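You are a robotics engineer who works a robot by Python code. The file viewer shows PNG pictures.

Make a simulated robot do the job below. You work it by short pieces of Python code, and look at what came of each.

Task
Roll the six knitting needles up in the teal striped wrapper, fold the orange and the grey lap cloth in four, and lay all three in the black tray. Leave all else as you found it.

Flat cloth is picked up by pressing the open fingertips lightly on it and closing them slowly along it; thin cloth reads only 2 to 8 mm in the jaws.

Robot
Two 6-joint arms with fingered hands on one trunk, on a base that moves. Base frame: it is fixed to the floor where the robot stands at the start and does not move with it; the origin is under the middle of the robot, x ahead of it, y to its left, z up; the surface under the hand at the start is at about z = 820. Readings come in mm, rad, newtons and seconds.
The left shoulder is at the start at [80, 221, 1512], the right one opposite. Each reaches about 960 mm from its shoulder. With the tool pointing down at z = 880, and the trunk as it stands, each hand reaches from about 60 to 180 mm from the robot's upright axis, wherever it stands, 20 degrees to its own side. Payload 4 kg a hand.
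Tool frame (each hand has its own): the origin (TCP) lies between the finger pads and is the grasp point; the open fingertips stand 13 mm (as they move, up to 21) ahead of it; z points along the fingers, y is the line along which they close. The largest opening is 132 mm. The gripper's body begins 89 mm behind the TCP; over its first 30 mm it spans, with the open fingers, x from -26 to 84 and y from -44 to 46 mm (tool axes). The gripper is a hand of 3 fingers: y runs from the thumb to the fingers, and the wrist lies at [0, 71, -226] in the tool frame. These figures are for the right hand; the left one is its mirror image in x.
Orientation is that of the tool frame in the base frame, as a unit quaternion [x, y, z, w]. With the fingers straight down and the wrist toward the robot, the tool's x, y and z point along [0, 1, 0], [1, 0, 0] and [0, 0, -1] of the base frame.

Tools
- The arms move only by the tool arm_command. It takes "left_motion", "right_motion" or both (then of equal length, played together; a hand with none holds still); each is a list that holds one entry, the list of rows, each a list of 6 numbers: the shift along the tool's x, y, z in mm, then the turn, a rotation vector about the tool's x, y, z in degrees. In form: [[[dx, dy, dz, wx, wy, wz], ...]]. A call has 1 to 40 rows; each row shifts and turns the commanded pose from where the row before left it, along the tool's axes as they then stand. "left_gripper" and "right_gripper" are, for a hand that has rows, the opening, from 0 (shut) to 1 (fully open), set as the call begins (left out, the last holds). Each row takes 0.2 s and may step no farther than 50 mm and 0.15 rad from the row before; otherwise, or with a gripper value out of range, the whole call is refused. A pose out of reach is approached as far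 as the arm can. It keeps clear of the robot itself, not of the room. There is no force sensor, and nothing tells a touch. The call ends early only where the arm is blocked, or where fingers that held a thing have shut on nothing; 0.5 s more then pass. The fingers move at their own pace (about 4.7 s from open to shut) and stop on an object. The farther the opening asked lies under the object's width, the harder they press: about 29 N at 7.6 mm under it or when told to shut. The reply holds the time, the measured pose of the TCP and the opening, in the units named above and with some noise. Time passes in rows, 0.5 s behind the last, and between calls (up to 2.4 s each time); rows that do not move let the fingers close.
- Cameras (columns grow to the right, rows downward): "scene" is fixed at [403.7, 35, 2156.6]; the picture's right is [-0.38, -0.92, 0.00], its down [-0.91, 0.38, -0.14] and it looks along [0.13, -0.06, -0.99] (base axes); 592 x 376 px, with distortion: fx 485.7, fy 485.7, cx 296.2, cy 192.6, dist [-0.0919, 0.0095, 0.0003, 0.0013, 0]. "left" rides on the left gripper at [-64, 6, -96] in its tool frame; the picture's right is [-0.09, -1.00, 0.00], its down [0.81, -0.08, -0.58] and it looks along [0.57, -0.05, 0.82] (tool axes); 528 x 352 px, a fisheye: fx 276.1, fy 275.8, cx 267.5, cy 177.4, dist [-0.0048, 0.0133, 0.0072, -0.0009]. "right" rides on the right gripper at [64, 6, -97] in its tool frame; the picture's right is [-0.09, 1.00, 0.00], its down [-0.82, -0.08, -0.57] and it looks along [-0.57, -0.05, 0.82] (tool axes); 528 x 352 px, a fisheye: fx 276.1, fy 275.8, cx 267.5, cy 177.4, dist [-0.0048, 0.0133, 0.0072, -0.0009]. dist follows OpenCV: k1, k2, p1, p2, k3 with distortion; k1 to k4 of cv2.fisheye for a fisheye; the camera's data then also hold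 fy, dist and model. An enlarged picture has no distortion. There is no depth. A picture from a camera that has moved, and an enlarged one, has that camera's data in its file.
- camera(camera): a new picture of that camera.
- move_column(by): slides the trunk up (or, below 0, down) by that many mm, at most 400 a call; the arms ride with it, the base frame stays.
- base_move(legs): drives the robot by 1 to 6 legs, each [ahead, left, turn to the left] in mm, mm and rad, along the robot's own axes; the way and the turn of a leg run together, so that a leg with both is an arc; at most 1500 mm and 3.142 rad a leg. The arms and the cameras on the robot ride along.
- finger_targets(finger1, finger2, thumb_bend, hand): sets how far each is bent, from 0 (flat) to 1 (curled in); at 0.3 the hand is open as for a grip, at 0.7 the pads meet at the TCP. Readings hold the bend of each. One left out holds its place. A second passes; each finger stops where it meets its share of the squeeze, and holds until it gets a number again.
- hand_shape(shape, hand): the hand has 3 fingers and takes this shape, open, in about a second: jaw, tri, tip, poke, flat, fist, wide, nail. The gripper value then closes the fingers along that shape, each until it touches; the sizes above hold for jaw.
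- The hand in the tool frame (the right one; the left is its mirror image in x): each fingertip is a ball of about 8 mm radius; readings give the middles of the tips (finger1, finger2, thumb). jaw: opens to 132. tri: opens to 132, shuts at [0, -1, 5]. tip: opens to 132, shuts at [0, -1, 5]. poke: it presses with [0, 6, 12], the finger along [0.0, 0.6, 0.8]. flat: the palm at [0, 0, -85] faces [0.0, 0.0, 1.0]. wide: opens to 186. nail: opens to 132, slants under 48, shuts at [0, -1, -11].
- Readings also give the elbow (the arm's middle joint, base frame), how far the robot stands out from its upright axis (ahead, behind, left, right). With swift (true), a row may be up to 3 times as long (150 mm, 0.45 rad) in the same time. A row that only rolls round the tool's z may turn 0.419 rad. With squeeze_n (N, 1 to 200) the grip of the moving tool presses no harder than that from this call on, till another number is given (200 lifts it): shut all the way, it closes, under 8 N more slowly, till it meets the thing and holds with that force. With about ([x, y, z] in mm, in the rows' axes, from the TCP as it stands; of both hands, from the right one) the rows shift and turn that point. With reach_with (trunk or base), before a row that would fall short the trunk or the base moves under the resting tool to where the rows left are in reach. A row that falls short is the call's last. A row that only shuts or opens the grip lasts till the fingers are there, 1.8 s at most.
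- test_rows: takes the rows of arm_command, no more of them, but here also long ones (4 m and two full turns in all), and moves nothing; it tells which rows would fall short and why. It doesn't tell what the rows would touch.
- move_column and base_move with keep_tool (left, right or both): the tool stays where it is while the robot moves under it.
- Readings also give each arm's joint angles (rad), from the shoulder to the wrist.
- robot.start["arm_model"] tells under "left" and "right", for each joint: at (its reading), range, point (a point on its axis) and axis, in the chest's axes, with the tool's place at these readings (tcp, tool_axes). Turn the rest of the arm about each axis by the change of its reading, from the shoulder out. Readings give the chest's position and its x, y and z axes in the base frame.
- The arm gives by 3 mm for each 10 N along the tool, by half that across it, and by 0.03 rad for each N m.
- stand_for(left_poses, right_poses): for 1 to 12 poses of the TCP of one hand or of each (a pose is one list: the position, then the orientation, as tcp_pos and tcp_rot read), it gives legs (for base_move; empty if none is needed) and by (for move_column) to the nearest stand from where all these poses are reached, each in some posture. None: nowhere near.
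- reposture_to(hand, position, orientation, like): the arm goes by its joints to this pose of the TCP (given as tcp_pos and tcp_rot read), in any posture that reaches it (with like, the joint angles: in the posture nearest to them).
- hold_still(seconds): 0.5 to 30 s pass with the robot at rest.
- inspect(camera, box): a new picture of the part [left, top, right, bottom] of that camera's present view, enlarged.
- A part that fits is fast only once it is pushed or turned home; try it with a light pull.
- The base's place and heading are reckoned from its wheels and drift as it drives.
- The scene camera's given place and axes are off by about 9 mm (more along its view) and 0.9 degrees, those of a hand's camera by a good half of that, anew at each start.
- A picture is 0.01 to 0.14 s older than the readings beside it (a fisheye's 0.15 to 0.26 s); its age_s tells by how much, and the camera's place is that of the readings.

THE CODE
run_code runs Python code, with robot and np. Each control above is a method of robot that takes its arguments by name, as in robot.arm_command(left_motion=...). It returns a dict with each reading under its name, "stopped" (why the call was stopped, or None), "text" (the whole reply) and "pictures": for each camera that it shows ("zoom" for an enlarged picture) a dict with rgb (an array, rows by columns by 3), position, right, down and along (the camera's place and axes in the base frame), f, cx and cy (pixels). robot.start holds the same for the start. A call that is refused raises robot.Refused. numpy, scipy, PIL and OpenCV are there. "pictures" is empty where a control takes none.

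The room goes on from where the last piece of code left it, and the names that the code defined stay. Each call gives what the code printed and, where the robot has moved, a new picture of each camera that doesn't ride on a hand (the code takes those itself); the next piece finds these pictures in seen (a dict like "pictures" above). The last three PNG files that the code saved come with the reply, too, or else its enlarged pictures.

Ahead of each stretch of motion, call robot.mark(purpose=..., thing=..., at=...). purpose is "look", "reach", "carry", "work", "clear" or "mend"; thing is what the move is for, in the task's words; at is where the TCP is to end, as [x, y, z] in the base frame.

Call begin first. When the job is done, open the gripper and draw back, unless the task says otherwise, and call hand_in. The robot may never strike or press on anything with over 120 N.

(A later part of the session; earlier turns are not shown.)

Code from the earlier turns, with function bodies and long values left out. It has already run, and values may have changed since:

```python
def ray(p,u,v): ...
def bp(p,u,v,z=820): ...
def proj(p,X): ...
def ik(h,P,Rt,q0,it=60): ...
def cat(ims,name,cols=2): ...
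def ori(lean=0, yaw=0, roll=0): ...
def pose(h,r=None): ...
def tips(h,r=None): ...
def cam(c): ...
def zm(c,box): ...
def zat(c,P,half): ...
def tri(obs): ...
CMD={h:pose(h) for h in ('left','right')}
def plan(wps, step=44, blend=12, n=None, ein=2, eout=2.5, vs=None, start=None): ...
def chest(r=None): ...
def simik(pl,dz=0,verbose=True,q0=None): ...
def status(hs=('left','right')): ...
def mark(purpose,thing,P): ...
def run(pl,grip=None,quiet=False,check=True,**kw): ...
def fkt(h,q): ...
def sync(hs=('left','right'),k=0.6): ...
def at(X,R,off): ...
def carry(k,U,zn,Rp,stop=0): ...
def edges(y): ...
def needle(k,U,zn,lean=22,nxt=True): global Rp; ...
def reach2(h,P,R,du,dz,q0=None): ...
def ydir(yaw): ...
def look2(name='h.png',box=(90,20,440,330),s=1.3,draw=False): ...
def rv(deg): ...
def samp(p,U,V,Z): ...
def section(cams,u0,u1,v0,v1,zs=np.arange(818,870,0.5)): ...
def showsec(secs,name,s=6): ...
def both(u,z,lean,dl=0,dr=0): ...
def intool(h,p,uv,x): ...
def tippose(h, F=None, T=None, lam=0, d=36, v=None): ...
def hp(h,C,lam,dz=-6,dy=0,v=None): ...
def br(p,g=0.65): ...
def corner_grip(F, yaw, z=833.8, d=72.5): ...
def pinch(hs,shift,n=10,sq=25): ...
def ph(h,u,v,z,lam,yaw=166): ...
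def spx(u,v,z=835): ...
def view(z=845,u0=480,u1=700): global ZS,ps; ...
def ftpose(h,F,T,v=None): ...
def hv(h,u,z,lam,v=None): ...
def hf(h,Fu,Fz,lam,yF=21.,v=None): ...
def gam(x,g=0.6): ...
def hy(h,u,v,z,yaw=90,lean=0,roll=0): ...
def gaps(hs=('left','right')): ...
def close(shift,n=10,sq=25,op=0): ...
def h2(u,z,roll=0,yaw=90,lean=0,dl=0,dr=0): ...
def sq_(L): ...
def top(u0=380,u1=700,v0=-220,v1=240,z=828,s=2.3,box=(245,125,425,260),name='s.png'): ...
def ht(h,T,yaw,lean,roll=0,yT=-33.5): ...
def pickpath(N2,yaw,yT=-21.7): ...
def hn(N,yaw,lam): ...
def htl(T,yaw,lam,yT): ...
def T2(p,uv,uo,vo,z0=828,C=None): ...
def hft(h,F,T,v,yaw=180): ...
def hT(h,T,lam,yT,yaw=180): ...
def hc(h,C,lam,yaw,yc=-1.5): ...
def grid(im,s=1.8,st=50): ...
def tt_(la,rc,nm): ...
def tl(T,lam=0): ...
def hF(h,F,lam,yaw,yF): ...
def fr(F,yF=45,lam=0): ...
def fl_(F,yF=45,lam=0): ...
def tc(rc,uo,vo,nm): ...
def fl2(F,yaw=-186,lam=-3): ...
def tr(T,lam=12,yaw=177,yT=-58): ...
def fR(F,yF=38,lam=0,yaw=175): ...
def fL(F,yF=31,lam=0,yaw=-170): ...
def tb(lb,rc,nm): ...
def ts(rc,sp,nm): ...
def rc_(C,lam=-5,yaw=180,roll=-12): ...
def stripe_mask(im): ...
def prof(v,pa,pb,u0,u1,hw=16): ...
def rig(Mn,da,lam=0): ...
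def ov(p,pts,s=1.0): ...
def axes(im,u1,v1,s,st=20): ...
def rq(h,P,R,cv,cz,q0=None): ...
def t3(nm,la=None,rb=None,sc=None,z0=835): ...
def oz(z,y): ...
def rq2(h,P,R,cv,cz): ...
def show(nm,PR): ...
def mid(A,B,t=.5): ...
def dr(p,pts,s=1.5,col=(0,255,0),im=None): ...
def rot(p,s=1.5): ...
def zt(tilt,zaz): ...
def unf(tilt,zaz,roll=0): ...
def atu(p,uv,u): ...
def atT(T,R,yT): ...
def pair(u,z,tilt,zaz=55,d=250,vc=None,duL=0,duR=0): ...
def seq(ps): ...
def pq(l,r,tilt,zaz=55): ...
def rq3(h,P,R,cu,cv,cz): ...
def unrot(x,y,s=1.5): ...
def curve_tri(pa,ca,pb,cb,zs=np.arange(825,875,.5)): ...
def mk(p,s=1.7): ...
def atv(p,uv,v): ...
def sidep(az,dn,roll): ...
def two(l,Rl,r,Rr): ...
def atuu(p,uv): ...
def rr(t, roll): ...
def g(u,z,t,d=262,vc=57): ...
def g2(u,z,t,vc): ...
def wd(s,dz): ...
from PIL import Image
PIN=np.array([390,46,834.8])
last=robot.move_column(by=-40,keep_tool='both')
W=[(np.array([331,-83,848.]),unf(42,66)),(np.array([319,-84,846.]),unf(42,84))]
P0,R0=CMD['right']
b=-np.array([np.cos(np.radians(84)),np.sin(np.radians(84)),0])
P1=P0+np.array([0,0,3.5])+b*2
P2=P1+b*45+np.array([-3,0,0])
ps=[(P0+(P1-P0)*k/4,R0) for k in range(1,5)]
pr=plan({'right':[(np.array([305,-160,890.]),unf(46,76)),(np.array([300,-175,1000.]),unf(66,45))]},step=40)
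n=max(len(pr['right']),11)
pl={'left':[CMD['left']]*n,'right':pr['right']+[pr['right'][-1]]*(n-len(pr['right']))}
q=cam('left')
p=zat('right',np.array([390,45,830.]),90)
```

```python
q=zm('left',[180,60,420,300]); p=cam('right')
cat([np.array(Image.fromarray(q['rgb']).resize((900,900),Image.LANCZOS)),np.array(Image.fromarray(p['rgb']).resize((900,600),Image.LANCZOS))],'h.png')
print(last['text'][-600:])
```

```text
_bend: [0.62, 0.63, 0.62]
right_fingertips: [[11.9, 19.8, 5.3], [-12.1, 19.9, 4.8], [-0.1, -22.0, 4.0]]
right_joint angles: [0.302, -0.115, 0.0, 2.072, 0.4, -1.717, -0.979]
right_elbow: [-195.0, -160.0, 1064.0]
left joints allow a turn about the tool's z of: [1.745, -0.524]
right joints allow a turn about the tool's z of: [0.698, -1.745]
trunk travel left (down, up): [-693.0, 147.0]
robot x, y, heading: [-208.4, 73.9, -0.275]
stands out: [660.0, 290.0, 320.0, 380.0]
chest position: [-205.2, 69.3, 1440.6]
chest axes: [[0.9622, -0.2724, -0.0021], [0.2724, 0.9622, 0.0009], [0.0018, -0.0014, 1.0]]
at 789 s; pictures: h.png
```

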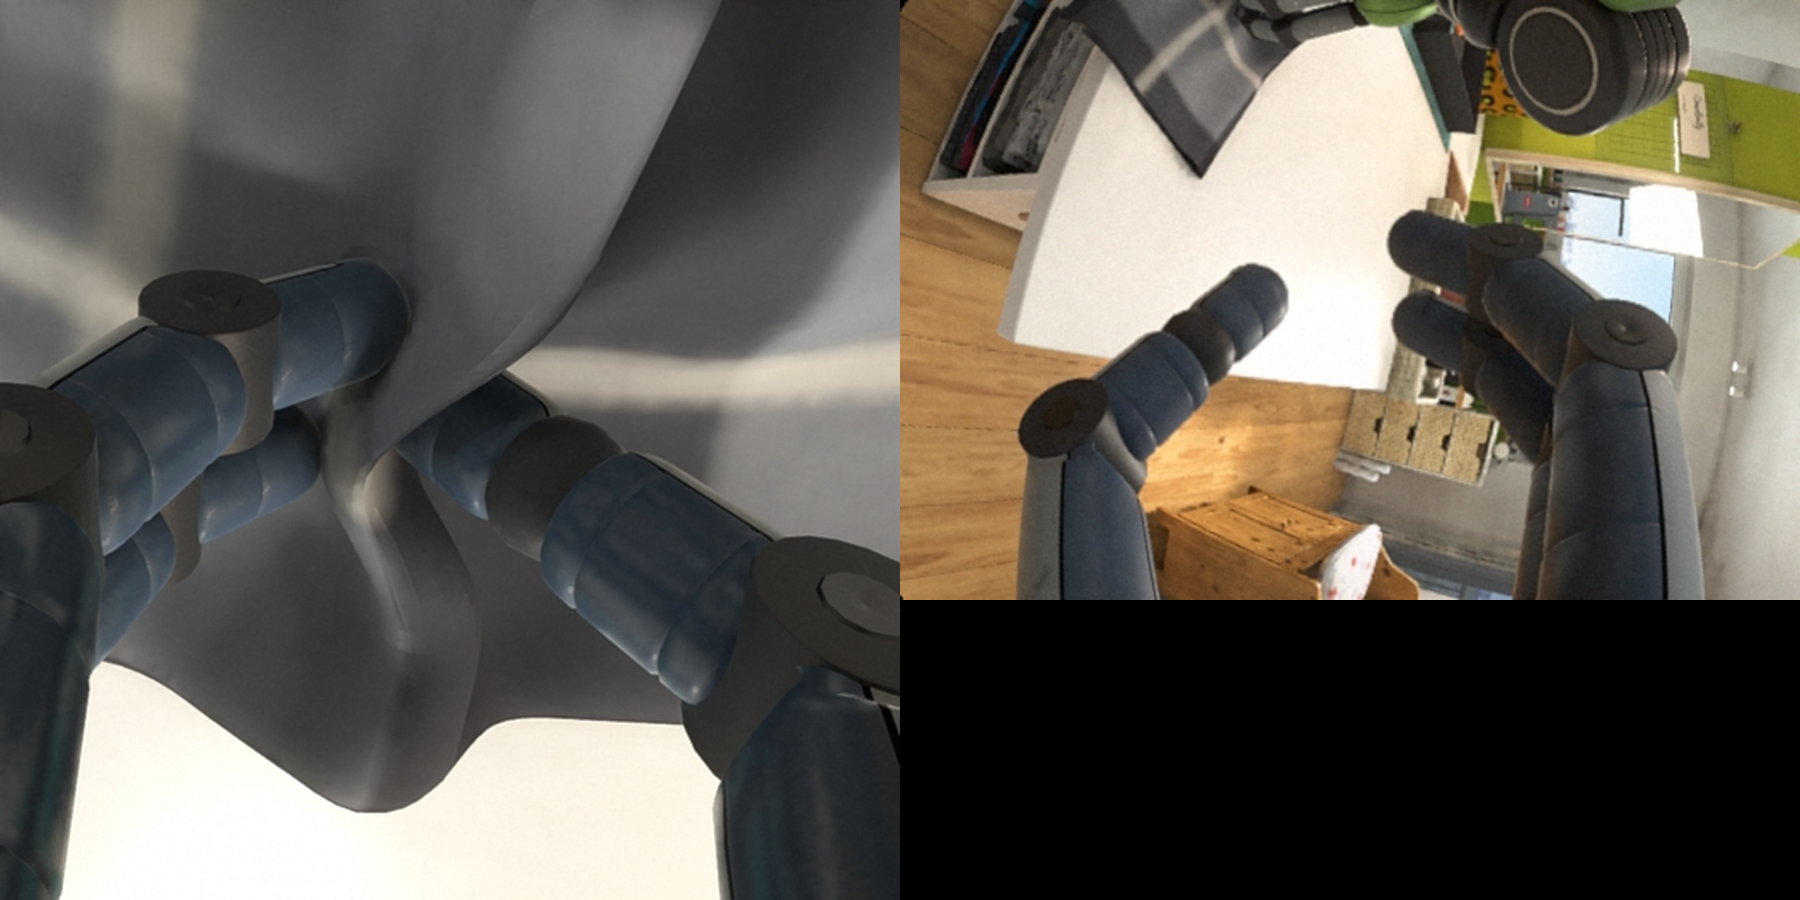

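```python
def L(u,v,z,lean,yaw): return (np.array([u,v,z],float),ori(lean,yaw))
for cz in (1440,1410,1377):
    print(cz)
    for P,R in [L(392,48,885,0,-95),L(405,58,945,0,-114),L(440,80,995,0,-150),L(480,105,1045,0,-180),L(515,111,1045,0,-180),L(515,111,1045,-10,-180)]:
        e,q=rq3('left',P,R,-215,21,cz); print('  ',np.round(P),round(e,1),np.round(q,2))
print('tray')
for cz in (1410,1377):
  print(cz)
  for P,R in [L(870,395,1045,0,-180),L(870,395,1045,-10,-180),L(915,395,985,-28,-180),L(970,395,957,-28,-180),L(970,395,957,-20,-180),L(970,395,957,-10,-180),L(915,395,903,-28,-180),L(872,395,868,-26,-180),L(865,395,895,-58,-180),L(812,395,906,-58,-180)]:
    e,q=rq3('left',P,R,140,305,cz); print('  ',np.round(P),round(e,1),np.round(q,2))
```

```text
1440
   [392.  48. 885.] 0.0 [-0.46  0.62  0.    0.92 -0.66 -1.79 -1.26]
   [405.  58. 945.] 0.1 [-0.45  0.56  0.    1.2  -0.71 -1.74 -1.67]
   [440.  80. 995.] 0.0 [-0.36  0.53  0.    1.4  -0.52 -1.46 -2.32]
   [ 480.  105. 1045.] 0.0 [-0.24  0.6   0.    1.42 -0.16 -1.35 -2.92]
   [ 515.  111. 1045.] 0.0 [-0.22  0.69  0.    1.26 -0.15 -1.27 -2.93]
   [ 515.  111. 1045.] 0.0 [-0.23  0.57  0.    1.42 -0.19 -1.15 -2.91]
1410
   [392.  48. 885.] 0.0 [-0.46  0.61  0.    1.03 -0.67 -1.86 -1.32]
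   [405.  58. 945.] 0.0 [-0.45  0.57  0.    1.27 -0.72 -1.8  -1.73]
   [440.  80. 995.] 0.0 [-0.36  0.55  0.    1.45 -0.52 -1.52 -2.36]
   [ 480.  105. 1045.] 0.0 [-0.24  0.63  0.    1.46 -0.16 -1.42 -2.93]
   [ 515.  111. 1045.] 0.0 [-0.22  0.72  0.    1.3  -0.14 -1.34 -2.94]
   [ 515.  111. 1045.] 0.0 [-0.23  0.6   0.    1.46 -0.19 -1.22 -2.92]
1377
   [392.  48. 885.] 0.0 [-0.46  0.61  0.    1.12 -0.69 -1.94 -1.38]
   [405.  58. 945.] 0.0 [-0.45  0.59  0.    1.34 -0.73 -1.86 -1.78]
   [440.  80. 995.] 0.0 [-0.36  0.58  0.    1.49 -0.52 -1.59 -2.4 ]
   [ 480.  105. 1045.] 0.0 [-0.24  0.67  0.    1.5  -0.15 -1.49 -2.94]
   [ 515.  111. 1045.] 0.0 [-0.22  0.76  0.    1.34 -0.14 -1.41 -2.95]
   [ 515.  111. 1045.] 0.0 [-0.23  0.64  0.    1.5  -0.18 -1.29 -2.94]
tray
1410
   [ 870.  395. 1045.] 0.0 [-0.22  0.72  0.    1.3  -0.14 -1.34 -2.94]
   [ 870.  395. 1045.] 0.0 [-0.23  0.6   0.    1.46 -0.19 -1.22 -2.92]
   [915. 395. 985.] 0.0 [-0.24  0.48  0.    1.35 -0.35 -0.69 -2.77]
   [970. 395. 957.] 0.1 [-0.22  0.65  0.    0.99 -0.43 -0.5  -2.68]
   [970. 395. 957.] 0.0 [-0.21  0.75  0.    0.88 -0.32 -0.62 -2.78]
   [970. 395. 957.] 0.0 [-0.2   0.91  0.    0.64 -0.23 -0.7  -2.83]
   [915. 395. 903.] 0.1 [-0.24  0.47  0.    1.13 -0.5  -0.48 -2.6 ]
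   [872. 395. 868.] 0.1 [-0.26  0.37  0.    1.21 -0.51 -0.5  -2.58]
   [865. 395. 895.] 0.0 [-0.3   0.2   0.    1.2  -2.37 -0.43 -0.77]
   [812. 395. 906.] 0.1 [-0.34  0.04  0.    1.42 -2.18 -0.42 -0.96]
1377
   [ 870.  395. 1045.] 0.0 [-0.22  0.76  0.    1.34 -0.14 -1.41 -2.95]
   [ 870.  395. 1045.] 0.0 [-0.23  0.64  0.    1.5  -0.18 -1.29 -2.94]
   [915. 395. 985.] 0.0 [-0.24  0.5   0.    1.42 -0.32 -0.77 -2.82]
   [970. 395. 957.] 0.0 [-0.22  0.65  0.    1.08 -0.37 -0.59 -2.75]
   [970. 395. 957.] 0.0 [-0.21  0.75  0.    0.98 -0.28 -0.71 -2.82]
   [970. 395. 957.] 0.1 [-0.2   0.89  0.    0.76 -0.21 -0.81 -2.87]
   [915. 395. 903.] 0.0 [-0.24  0.47  0.    1.23 -0.42 -0.57 -2.69]
   [872. 395. 868.] 0.0 [-0.26  0.36  0.    1.31 -0.43 -0.58 -2.66]
   [865. 395. 895.] 0.1 [-0.3   0.17  0.    1.33 -2.17 -0.36 -0.98]
   [812. 395. 906.] 0.0 [-0.34  0.03  0.    1.54 -1.97 -0.37 -1.19]
at 789 s; pictures: none, as the robot has not moved
```

```python
W=[L(391,45,870,0,-95),L(398,50,925,0,-103)]
mark('work','grey lap cloth',W[-1][0])
pl=plan({'left':W},step=16,blend=8); print(len(pl['left'])); simik(pl)
run(pl)
print(gaps(['left']))
q=cam('left'); p=cam('right')
cat([np.array(Image.fromarray(q['rgb']).resize((900,600),Image.LANCZOS)),np.array(Image.fromarray(p['rgb']).resize((900,600),Image.LANCZOS))],'h.png')
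c=zm('scene',[270,205,410,300]); Image.fromarray(c['rgb']).resize((1184,int(1184*c['rgb'].shape[0]/c['rgb'].shape[1])),Image.LANCZOS).save('s.png')
```

```text
8
left n 8 max err 0.2 at 6 qmin [-0.46  0.58  0.    0.73 -0.7  -1.81 -1.47] qmax [-0.45  0.65  0.    1.1  -0.64 -1.66 -1.16] dq 0.07
left P [397.7  49.1 925.8] err [-0.3 -0.9  0.8] rerr [-0.2 -0.   0. ] w 4.5 tips [[-11.4, 4.3, 4.7], [12.3, 9.3, 5.3], [-0.8, -11.2, 3.1]] q [-0.461, 0.567, 0.0, 1.138, -0.7, -1.822, -1.473]
t 791.1 stopped None chest z 1440.6
{'left': (np.float64(15.5), np.float64(20.5))}
at 791 s; pictures: scene, h.png, s.png
```

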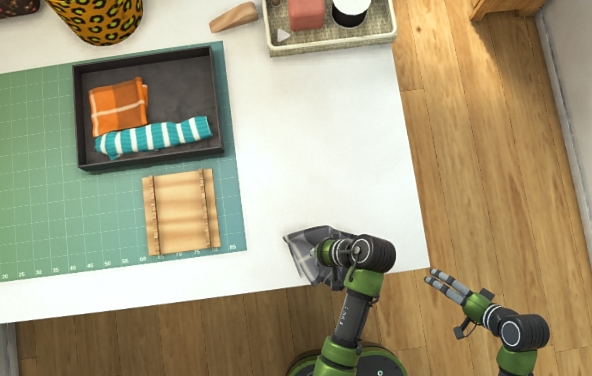

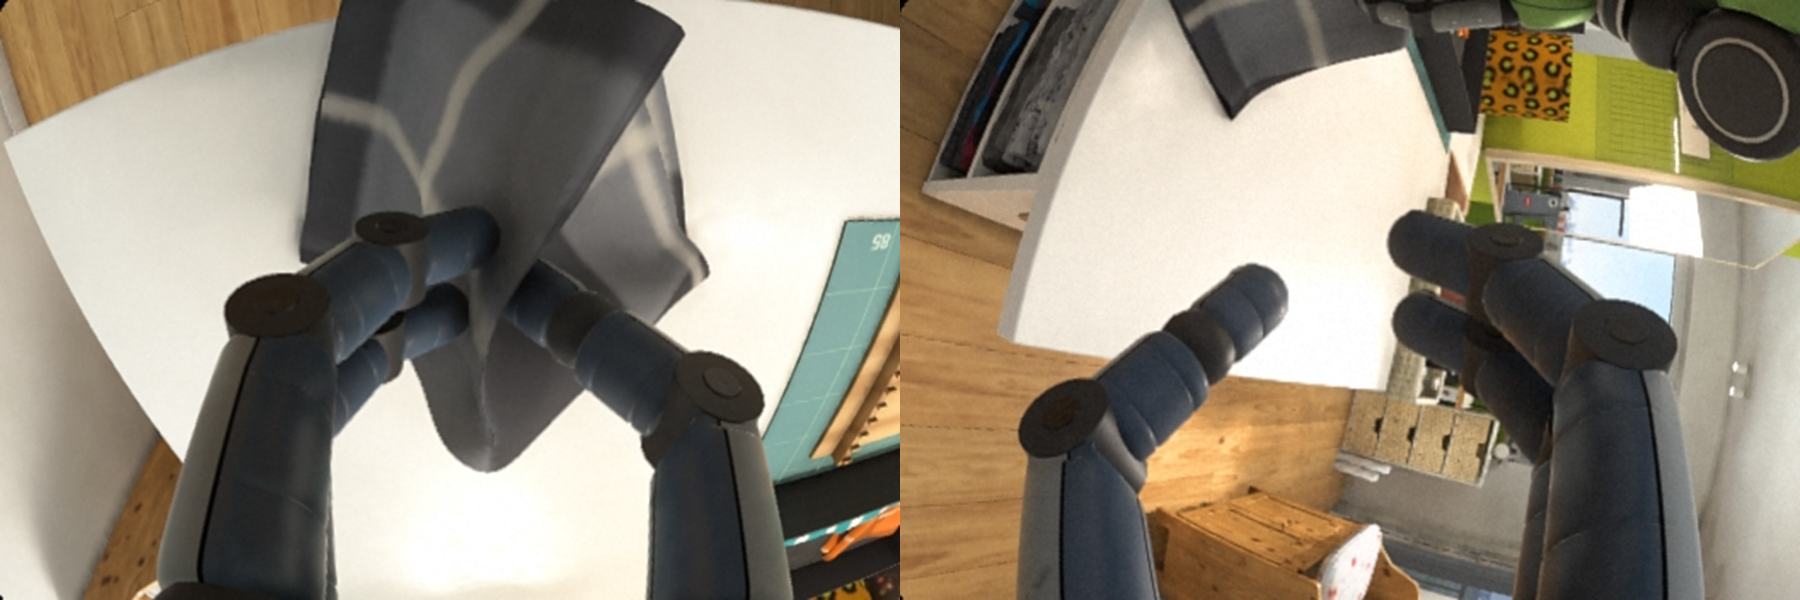

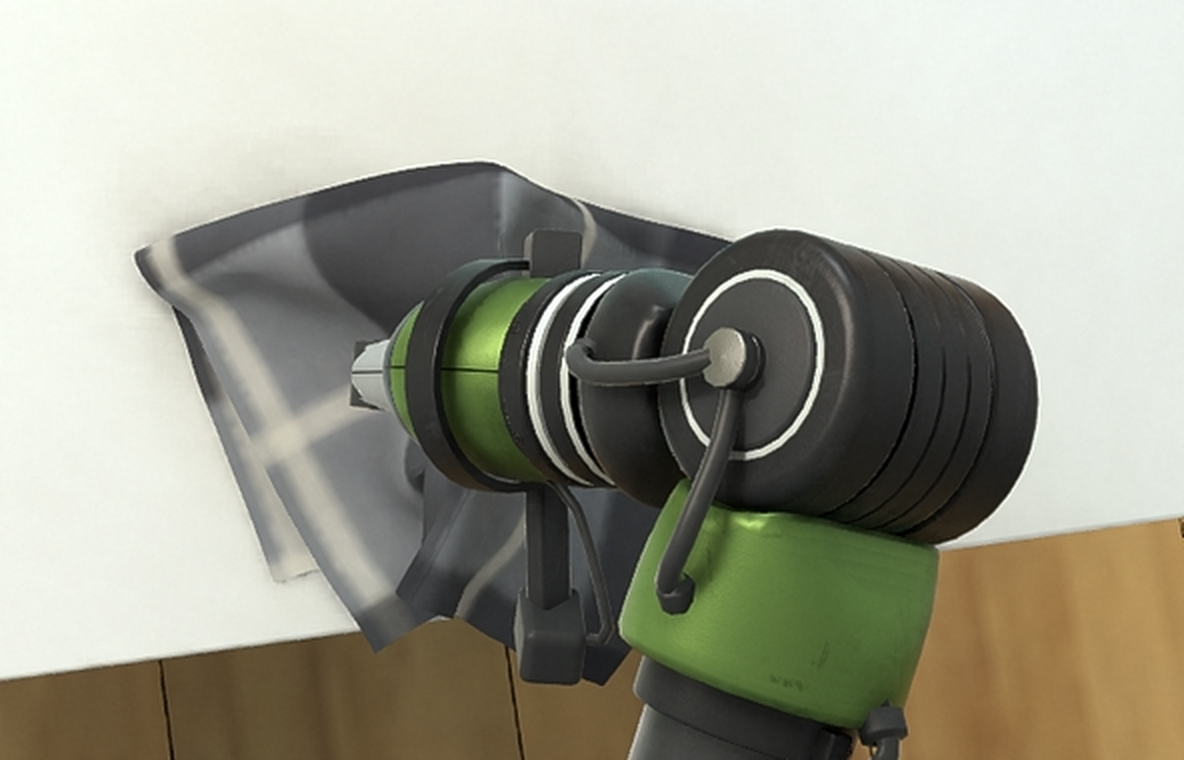

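```python
W=[L(412,60,970,0,-120),L(455,85,1020,0,-155),L(515,111,1045,0,-180)]
mark('carry','grey lap cloth',W[-1][0])
A=CMD['right']; B=(np.array([300,-175,1000.]),unf(66,72))
pl=plan({'left':W,'right':[mid(A,B,.33),mid(A,B,.66),B]},step=30,blend=15); print(len(pl['left'])); simik(pl)
run(pl)
print(gaps(['left']))
q=cam('left'); p=zat('right',np.array([515,111,970.]),100)
cat([np.array(Image.fromarray(q['rgb']).resize((900,600),Image.LANCZOS)),np.array(Image.fromarray(np.rot90(p['rgb'],1)).resize((900,900),Image.LANCZOS))],'h.png')
c=zm('scene',[220,165,380,270]); Image.fromarray(c['rgb']).resize((1184,int(1184*c['rgb'].shape[0]/c['rgb'].shape[1])),Image.LANCZOS).save('s.png')
```

```text
18
left n 18 max err 0.1 at 0 qmin [-0.45  0.55  0.    1.12 -0.71 -1.8  -2.94] qmax [-0.21  0.69  0.    1.41 -0.14 -1.28 -1.49] dq 0.1
right n 18 max err 0.1 at 1 qmin [ 0.3  -0.1   0.    1.82  0.4  -1.91 -1.44] qmax [ 0.35  0.1   0.    2.05  0.48 -1.72 -0.99] dq 0.05
left P [ 514.3  110.4 1045.8] err [-0.7 -0.6  0.8] rerr [-0.2 -0.1  0.1] w 4.5 tips [[-12.3, 5.1, 5.5], [11.5, 8.0, 4.4], [-0.1, -9.9, 1.8]] q [-0.215, 0.672, 0.0, 1.312, -0.143, -1.295, -2.932]
right P [ 301.  -176.2 1000. ] err [ 1.  -1.2 -0. ] rerr [ 0.1  0.2 -0.1] w 24.9 tips [[11.9, 19.8, 5.3], [-12.1, 19.9, 4.8], [-0.1, -22.0, 4.0]] q [0.354, 0.096, 0.0, 1.84, 0.485, -1.915, -1.438]
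t 795.3 stopped None chest z 1440.6
{'left': (np.float64(15.0), np.float64(17.9))}
at 797 s; pictures: scene, h.png, s.png
```

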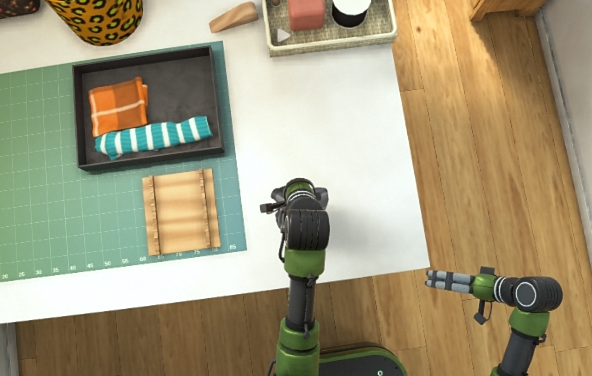

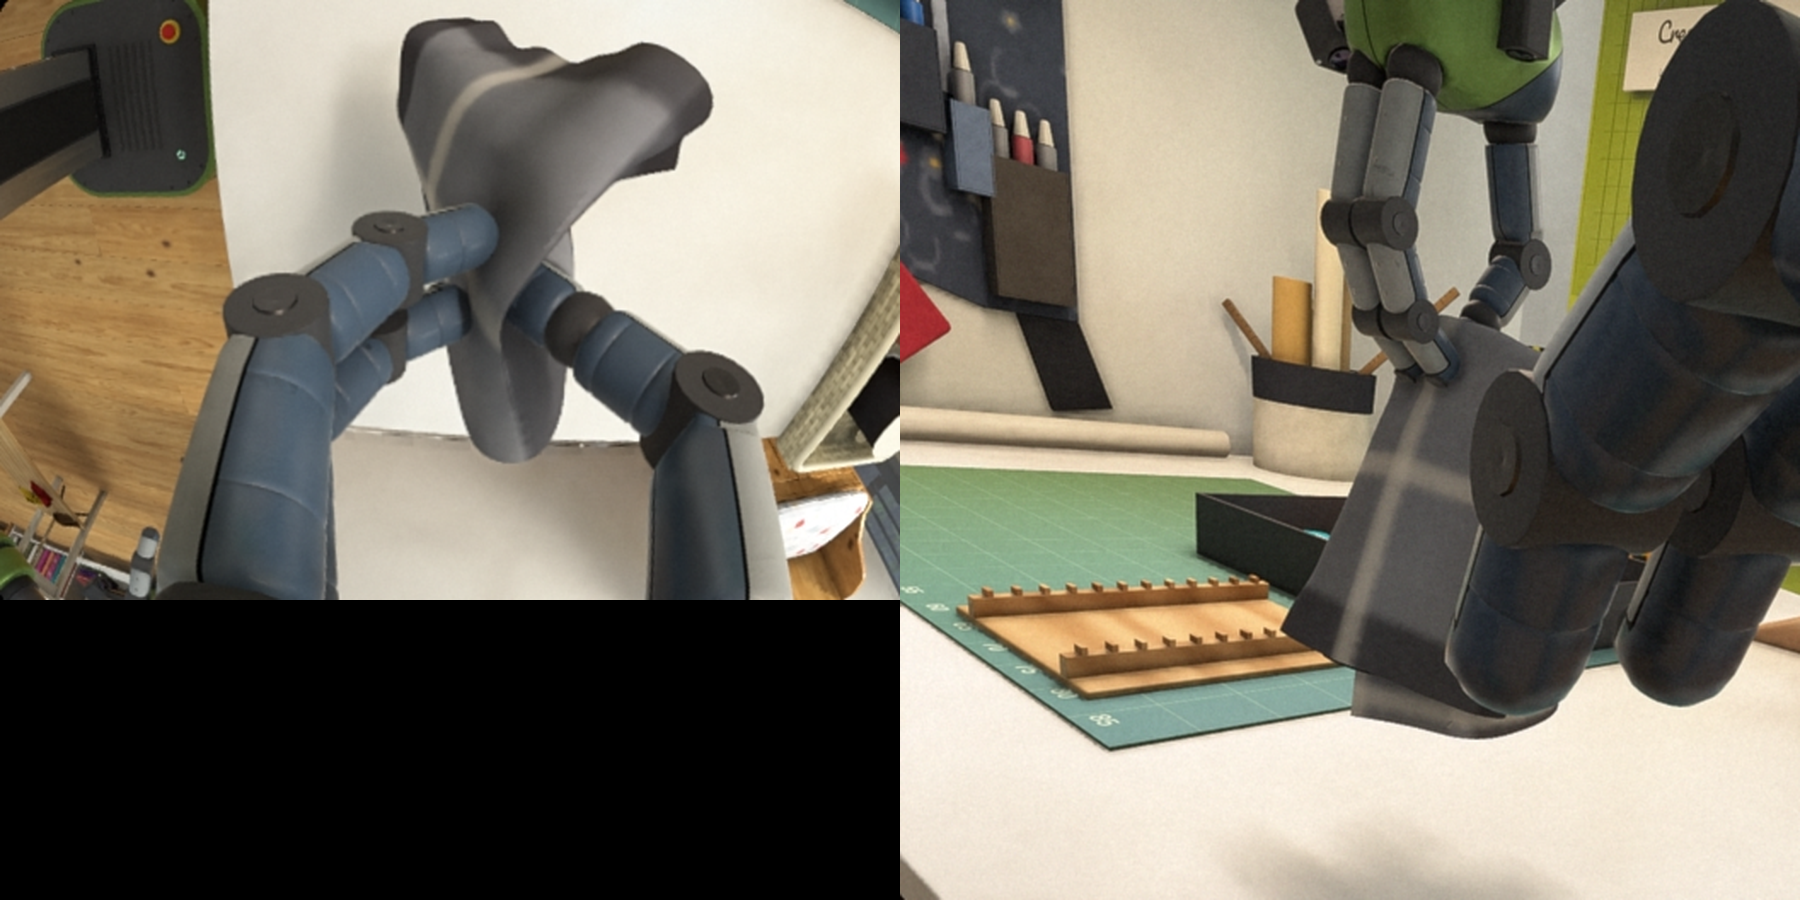

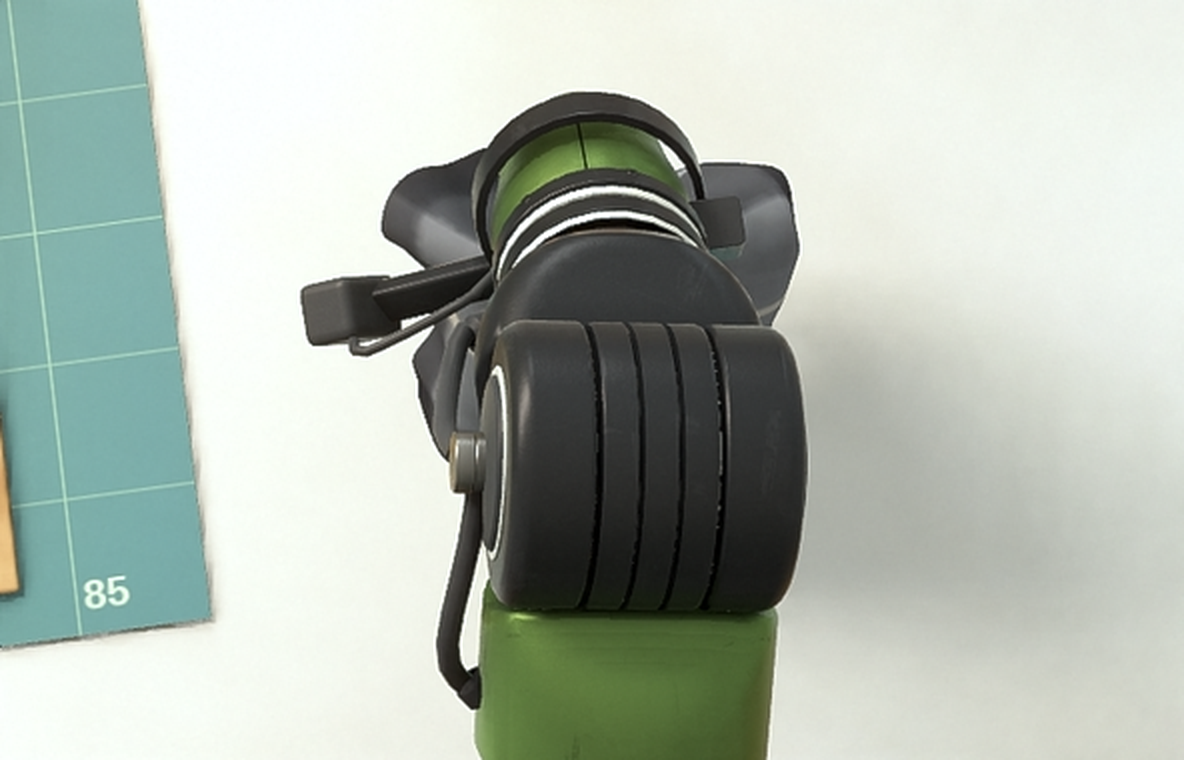

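```python
pr_=zat('right',np.array([515,111,960.]),70); pl_=zm('left',[200,0,450,250]); ps_=zm('scene',[255,168,345,226])
a=grid(pr_['rgb'],1.7); b=grid(pl_['rgb'],1.7)
print(type(a), np.array(a).shape, np.array(b).shape, pr_['rgb'].shape, ps_['rgb'].shape)
cat([np.array(a)[:,:,:3],np.array(b)[:,:,:3]],'h.png')
Image.fromarray(np.array(grid(ps_['rgb'],2))).save('s.png')
print(pr_['position'],pl_['position'])
import inspect as _i; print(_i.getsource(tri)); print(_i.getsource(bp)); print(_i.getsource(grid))
```

```text
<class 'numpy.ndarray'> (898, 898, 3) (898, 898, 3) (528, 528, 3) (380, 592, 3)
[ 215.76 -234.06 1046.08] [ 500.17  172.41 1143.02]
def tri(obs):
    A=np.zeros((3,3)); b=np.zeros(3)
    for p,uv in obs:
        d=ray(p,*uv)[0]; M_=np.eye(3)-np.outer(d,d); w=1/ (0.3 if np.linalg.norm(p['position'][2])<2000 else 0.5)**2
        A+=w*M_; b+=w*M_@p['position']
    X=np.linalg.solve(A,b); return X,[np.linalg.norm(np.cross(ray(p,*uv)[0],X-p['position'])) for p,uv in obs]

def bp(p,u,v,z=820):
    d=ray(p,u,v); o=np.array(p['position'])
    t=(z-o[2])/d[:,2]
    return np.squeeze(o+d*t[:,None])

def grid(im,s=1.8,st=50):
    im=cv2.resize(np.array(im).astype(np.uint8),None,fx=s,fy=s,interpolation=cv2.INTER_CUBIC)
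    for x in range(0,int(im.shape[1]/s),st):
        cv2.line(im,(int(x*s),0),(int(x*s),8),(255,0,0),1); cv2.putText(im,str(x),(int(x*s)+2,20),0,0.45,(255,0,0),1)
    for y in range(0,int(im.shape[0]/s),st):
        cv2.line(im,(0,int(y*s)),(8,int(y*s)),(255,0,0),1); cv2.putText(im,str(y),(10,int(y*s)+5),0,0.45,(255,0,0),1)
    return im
at 797 s; pictures: h.png, s.png
```

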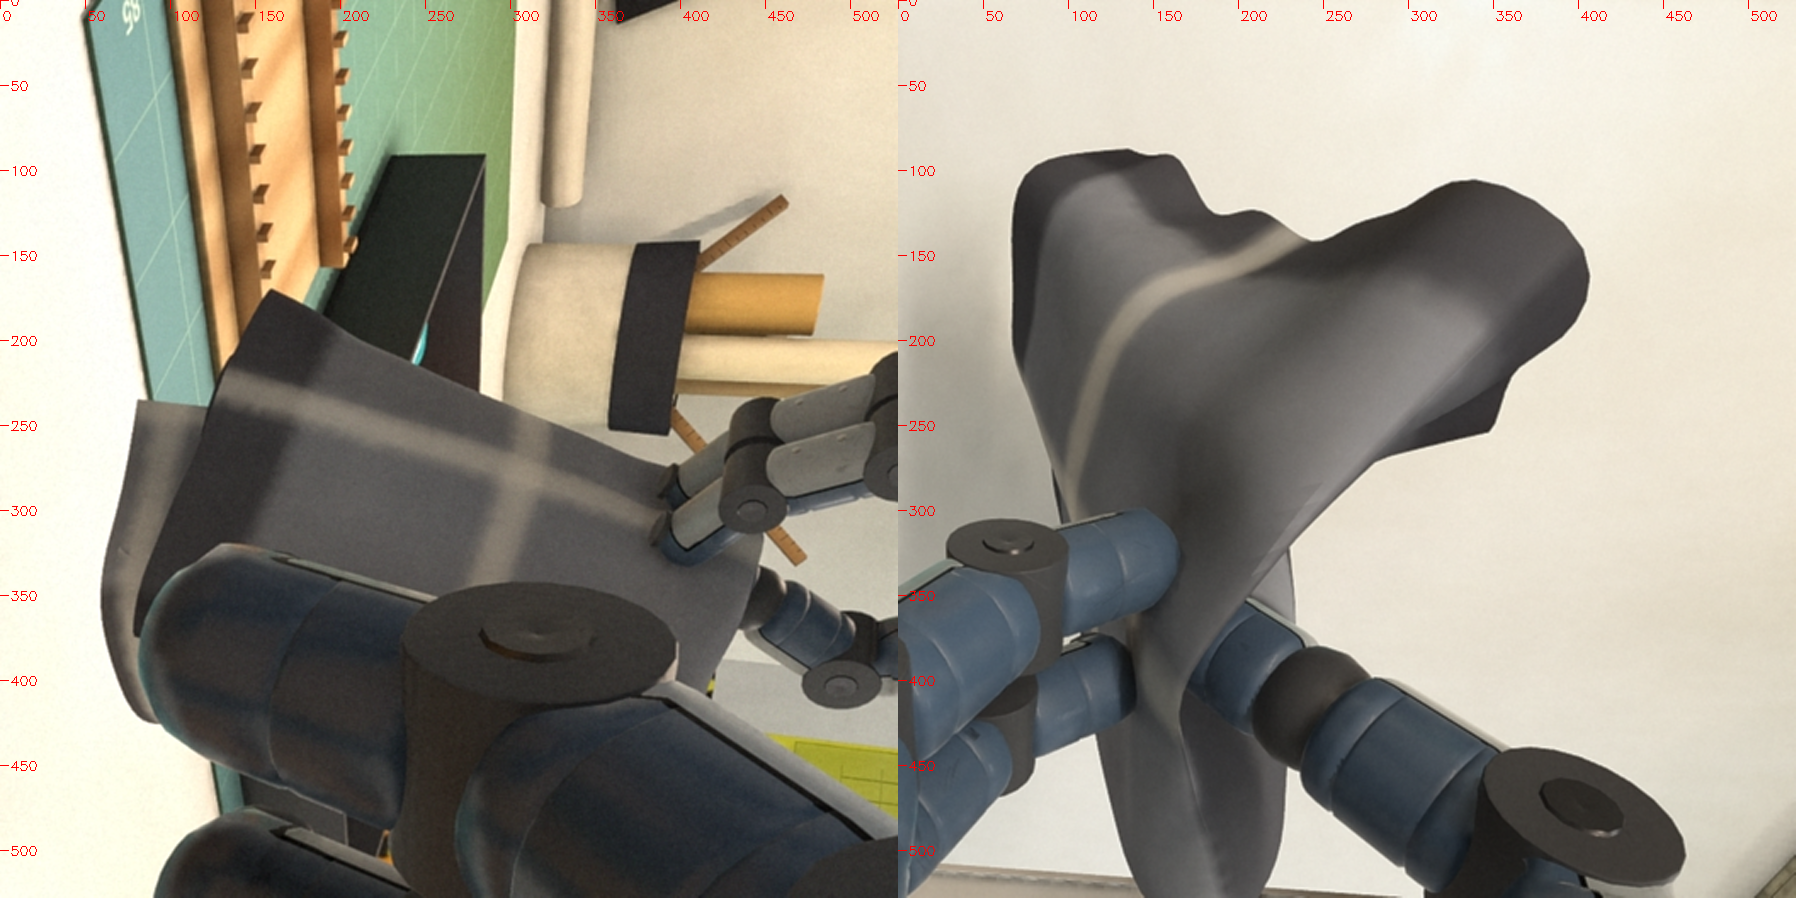

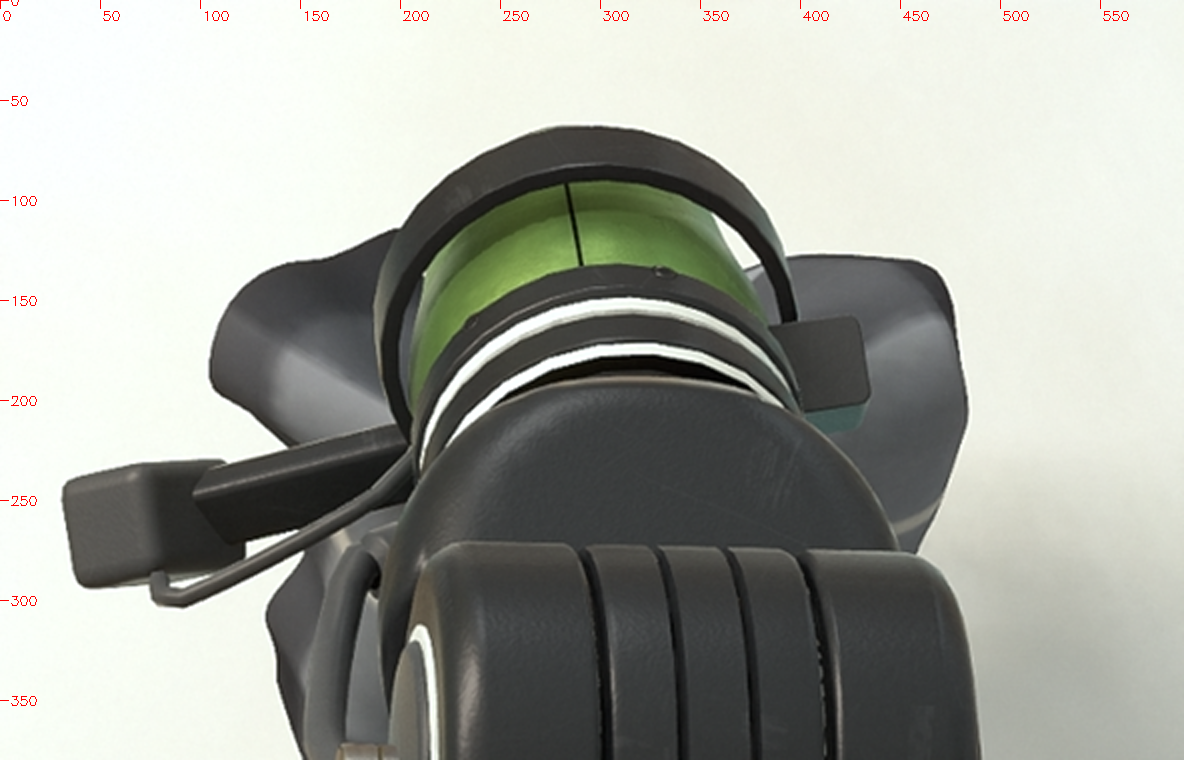

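```python
print('A near top corner',tri([(pr_,(160,170)),(pl_,(135,88))]))
print('A alt',tri([(pr_,(160,170)),(pl_,(85,98))]))
for name,p,uv in [('far bottom corner',pr_,(81,235)),('low',pr_,(60,355)),('far right',pr_,(90,424)),('near fold corner',pr_,(80,373))]:
    d=ray(p,*uv)[0]; o=np.array(p['position'])
    print(name,[np.round(o+d*t).tolist() for t in (420,450,480,510,540)])
for name,p,uv in [('far top corner',pl_,(348,254)),('ridge end',pl_,(400,150))]:
    d=ray(p,*uv)[0]; o=np.array(p['position'])
    print(name,[np.round(o+d*t).tolist() for t in (100,130,160,200,240,260)])
for name,uv in [('ridge left end',(105,180)),('ridge right end',(470,145)),('near corner',(135,310))]:
    print(name,[np.round(bp(ps_,*uv,z)).tolist() for z in (950,1000,1030)])
print('ridge end',tri([(ps_,(105,180)),(pl_,(365,112))]))
```

```text
A near top corner (array([497.45, 177.52, 903.95]), [np.float64(7.922508930444719), np.float64(7.9225089304445415)])
A alt (array([481.75, 167.54, 908.68]), [np.float64(0.33294599098186245), np.float64(0.3329459909818861)])
far bottom corner [[456.0, 78.0, 899.0], [473.0, 100.0, 889.0], [490.0, 122.0, 878.0], [507.0, 144.0, 868.0], [524.0, 167.0, 857.0]]
low [[496.0, 40.0, 894.0], [516.0, 60.0, 884.0], [536.0, 79.0, 873.0], [556.0, 99.0, 862.0], [576.0, 118.0, 851.0]]
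far right [[521.0, 22.0, 911.0], [542.0, 40.0, 902.0], [564.0, 58.0, 892.0], [586.0, 76.0, 883.0], [608.0, 95.0, 873.0]]
near fold corner [[503.0, 37.0, 904.0], [524.0, 57.0, 894.0], [544.0, 76.0, 884.0], [565.0, 95.0, 874.0], [585.0, 115.0, 864.0]]
far top corner [[546.0, 150.0, 1057.0], [560.0, 143.0, 1032.0], [574.0, 136.0, 1006.0], [593.0, 127.0, 972.0], [611.0, 118.0, 937.0], [621.0, 114.0, 920.0]]
ridge end [[549.0, 168.0, 1056.0], [564.0, 167.0, 1030.0], [579.0, 166.0, 1004.0], [598.0, 164.0, 969.0], [618.0, 162.0, 934.0], [628.0, 162.0, 917.0]]
ridge left end [[561.0, 178.0, 950.0], [554.0, 177.0, 1000.0], [549.0, 176.0, 1030.0]]
ridge right end [[556.0, 38.0, 950.0], [548.0, 42.0, 1000.0], [544.0, 45.0, 1030.0]]
near corner [[510.0, 173.0, 950.0], [505.0, 172.0, 1000.0], [501.0, 171.0, 1030.0]]
ridge end (array([ 546.96,  173.79, 1042.76]), [np.float64(1.628092269886044), np.float64(0.5861132171589961)])
at 797 s; pictures: none, as the robot has not moved
```

```python
pr2=zat('right',np.array([515,111,960.]),70)
print(proj(pr2,tips('left')))
im=np.array(grid(pr2['rgb'],2.0)); 
g=np.clip((im.astype(float)/255)**0.7*255*1.15,0,255).astype(np.uint8)
Image.fromarray(np.rot90(g,1)).save('h.png')
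pl2=cam('left'); Image.fromarray(pl2['rgb']).resize((1584,1056),Image.LANCZOS).save('s.png')
```

```text
[[412.42 284.11]
 [409.67 313.67]
 [413.94 326.66]]
at 797 s; pictures: h.png, s.png
```

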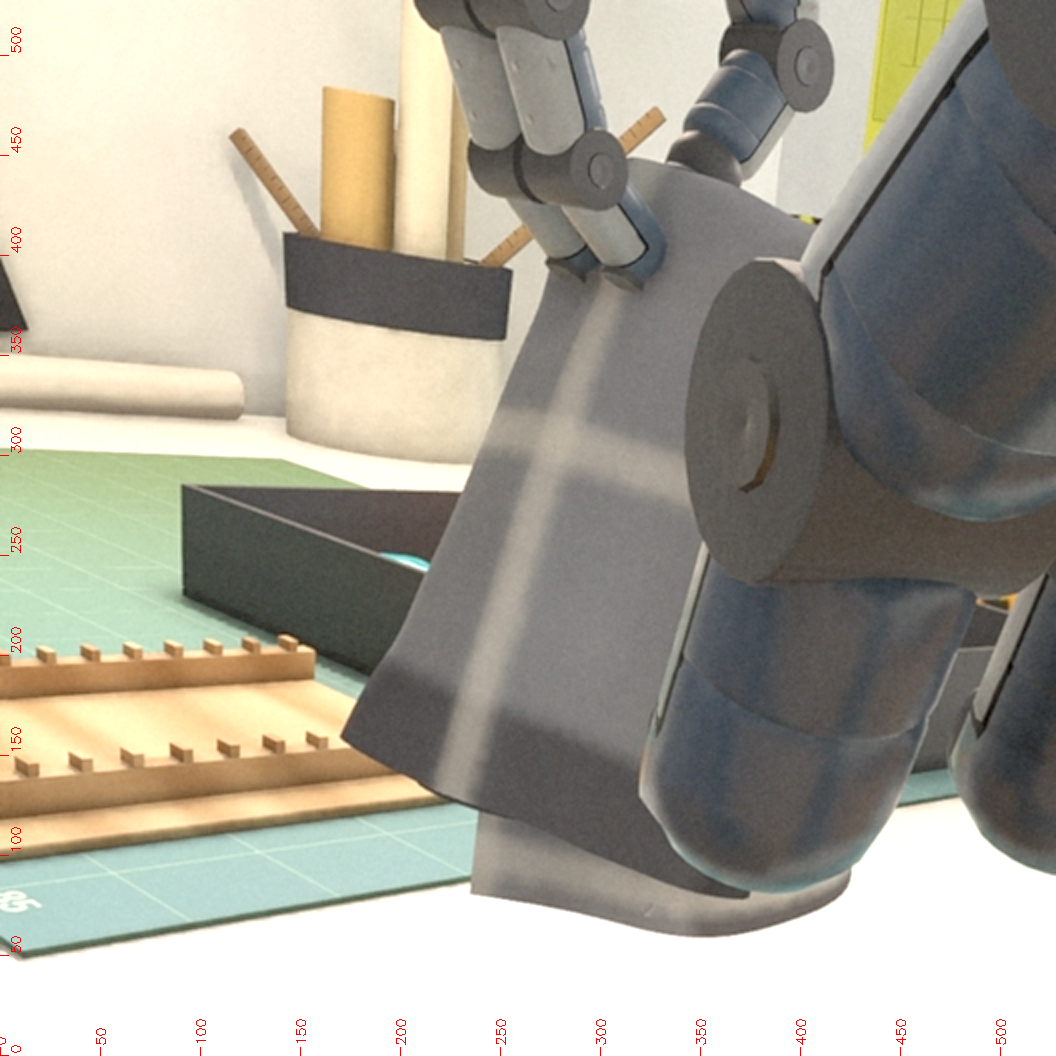

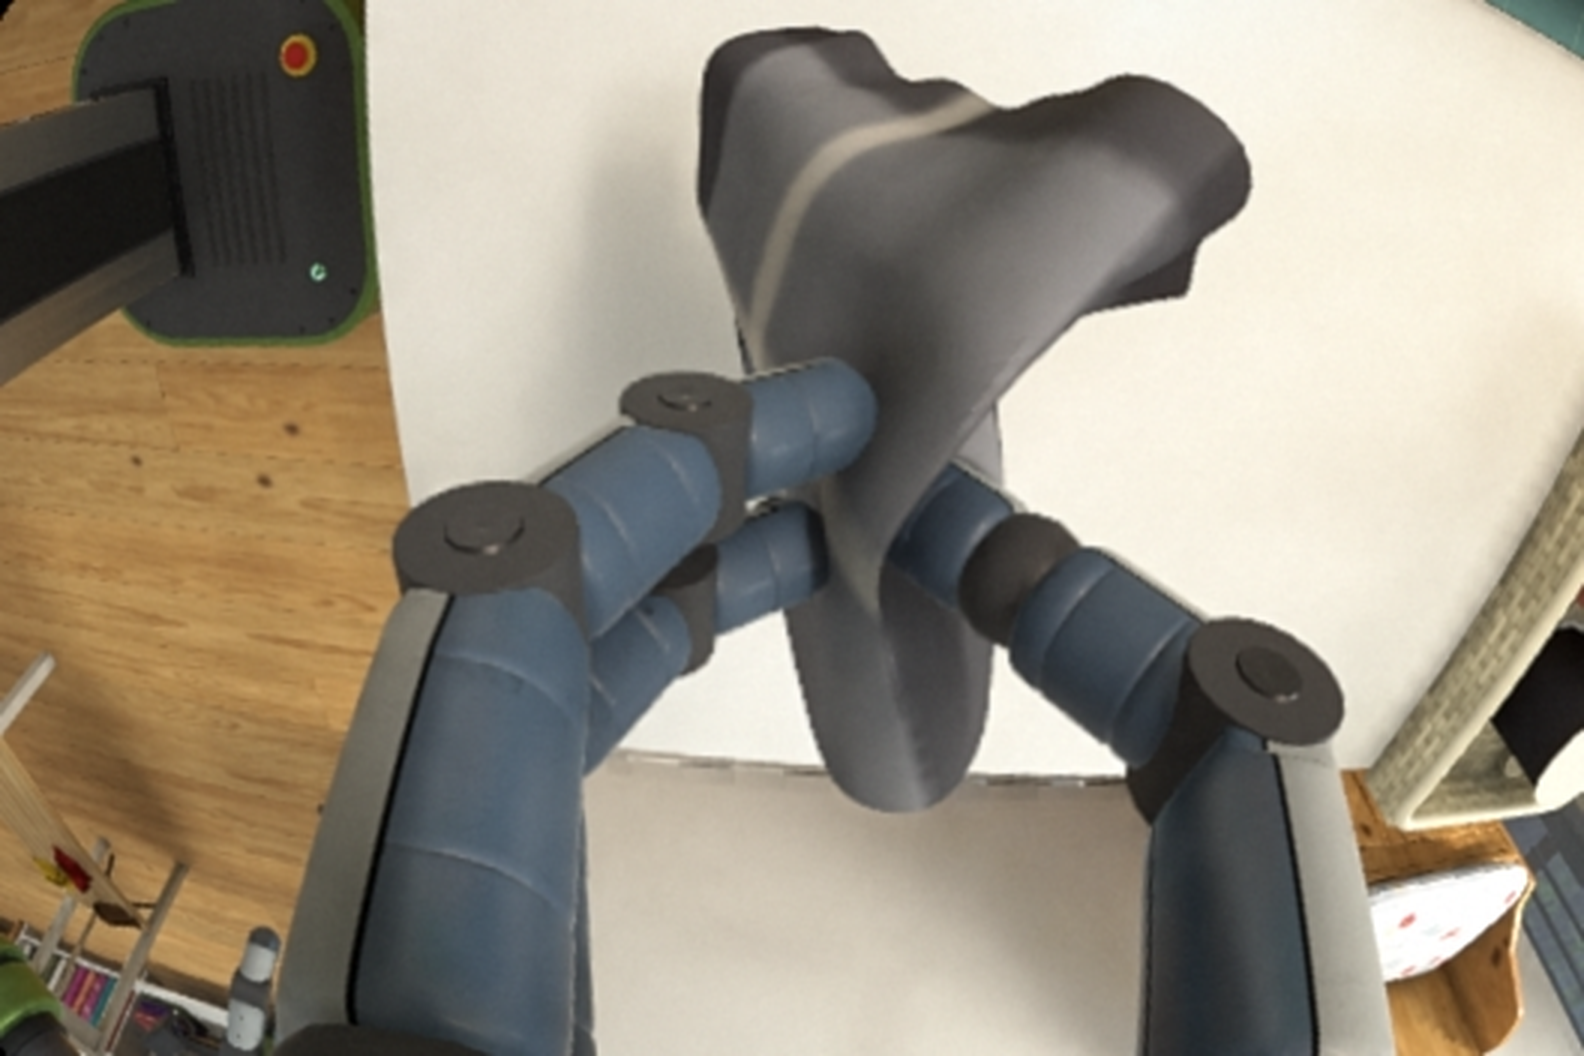

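```python
def simpath(h,ps,bu,bv,cz,q0=None):
    c,Rc=chest(); c=np.array([bu,bv,cz],float); q=np.array(last[h+'_joint angles']) if q0 is None else q0; out=[]
    for P,R in ps:
        q,e=ik(h,Rc.T@(P-c),Rc.T@R,q,60); out.append((e,q.copy()))
    return out
print(chest()[0])
V=397
Wl=[L(915,V,1030,-20,-180),L(965,V,1000,-28,-180),L(968,V,965,-28,-180),L(915,V,905,-28,-180),L(872,V,868,-26,-180),L(865,V,895,-58,-180),L(812,V,906,-58,-180),L(780,V,980,-58,-180)]
st=L(870,V,1075,0,-180)
pl=plan({'left':Wl},step=15,blend=0,start={'left':st})
for bu,cz in [(140,1440),(140,1410),(140,1377),(110,1440)]:
    o=simpath('left',pl['left'],bu+2,305,cz); qs=np.array([x[1] for x in o]); es=np.array([x[0] for x in o])
    print(bu,cz,'maxerr',es.max().round(1),'qmin',qs.min(0).round(2),'qmax',qs.max(0).round(2),'dq',np.abs(np.diff(qs,axis=0))[1:].max(0).round(2))
```

```text
[-214.03   17.45 1440.6 ]
140 1440 maxerr 0.2 qmin [-0.37 -0.06  0.    0.95 -2.48 -1.34 -2.94] qmax [-0.22  0.71  0.    1.67 -0.14 -0.28 -0.64] dq [0.01 0.05 0.   0.07 0.22 0.08 0.22]
140 1410 maxerr 0.2 qmin [-0.37 -0.06  0.    1.05 -2.35 -1.4  -2.95] qmax [-0.22  0.74  0.    1.76 -0.14 -0.28 -0.79] dq [0.01 0.04 0.   0.06 0.22 0.08 0.21]
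140 1377 maxerr 0.2 qmin [-0.37 -0.06  0.    1.13 -2.15 -1.47 -2.96] qmax [-0.22  0.78  0.    1.85 -0.14 -0.29 -1.  ] dq [0.01 0.04 0.   0.06 0.22 0.08 0.22]
110 1440 maxerr 0.2 qmin [-0.34  0.01  0.    0.71 -2.56 -1.26 -2.94] qmax [-0.21  0.79  0.    1.59 -0.14 -0.26 -0.56] dq [0.01 0.05 0.   0.08 0.23 0.09 0.22]
at 797 s; pictures: none, as the robot has not moved
```

```python
mark('carry','grey lap cloth',np.array([870,397,1075.]))
pl=plan({'left':[L(515,111,1075,0,-180)],'right':[(np.array([300,-175,1020.]),unf(66,56))]},step=30); print(len(pl['left']))
run(pl,quiet=True)
print(chest())
last=robot.base_move(legs=[[354,286,0]]); print(last['stopped'])
for h in ('left','right'): CMD[h]=pose(h)
status(); print(gaps(['left'])); print(chest())
pr2=zat('right',np.array([870,397,960.]),90); q=cam('left')
cat([np.array(Image.fromarray(q['rgb']).resize((900,600),Image.LANCZOS)),np.array(Image.fromarray(np.rot90(pr2['rgb'],1)).resize((900,900),Image.LANCZOS))],'h.png')
top(700,1040,280,710,835,2.4,box=(55,35,235,185))
```

```text
6
(array([-214.28,   17.59, 1440.6 ]), array([[ 1.,  0.,  0.],
       [-0.,  1., -0.],
       [-0.,  0.,  1.]]))
None
left P [ 872.6  388.1 1074.7] err [0. 0. 0.] rerr [0. 0. 0.] w 4.5 tips [[-12.3, 5.1, 5.5], [11.5, 8.0, 4.4], [-0.1, -9.9, 1.8]] q [-0.215, 0.696, 0.0, 1.361, -0.14, -1.367, -2.941]
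right P [ 655.9  103.5 1019.4] err [0. 0. 0.] rerr [0. 0. 0.] w 24.9 tips [[11.9, 19.8, 5.3], [-12.1, 19.9, 4.8], [-0.1, -22.0, 4.0]] q [0.34, -0.016, 0.0, 2.033, 0.459, -1.866, -1.152]
t 801.1 stopped None chest z 1440.6
{'left': (np.float64(15.0), np.float64(17.9))}
(array([ 145.39,  303.22, 1440.6 ]), array([[ 1.  ,  0.01,  0.01],
       [-0.01,  1.  ,  0.  ],
       [-0.01, -0.  ,  1.  ]]))
at 803 s; pictures: scene, h.png, s.png
```

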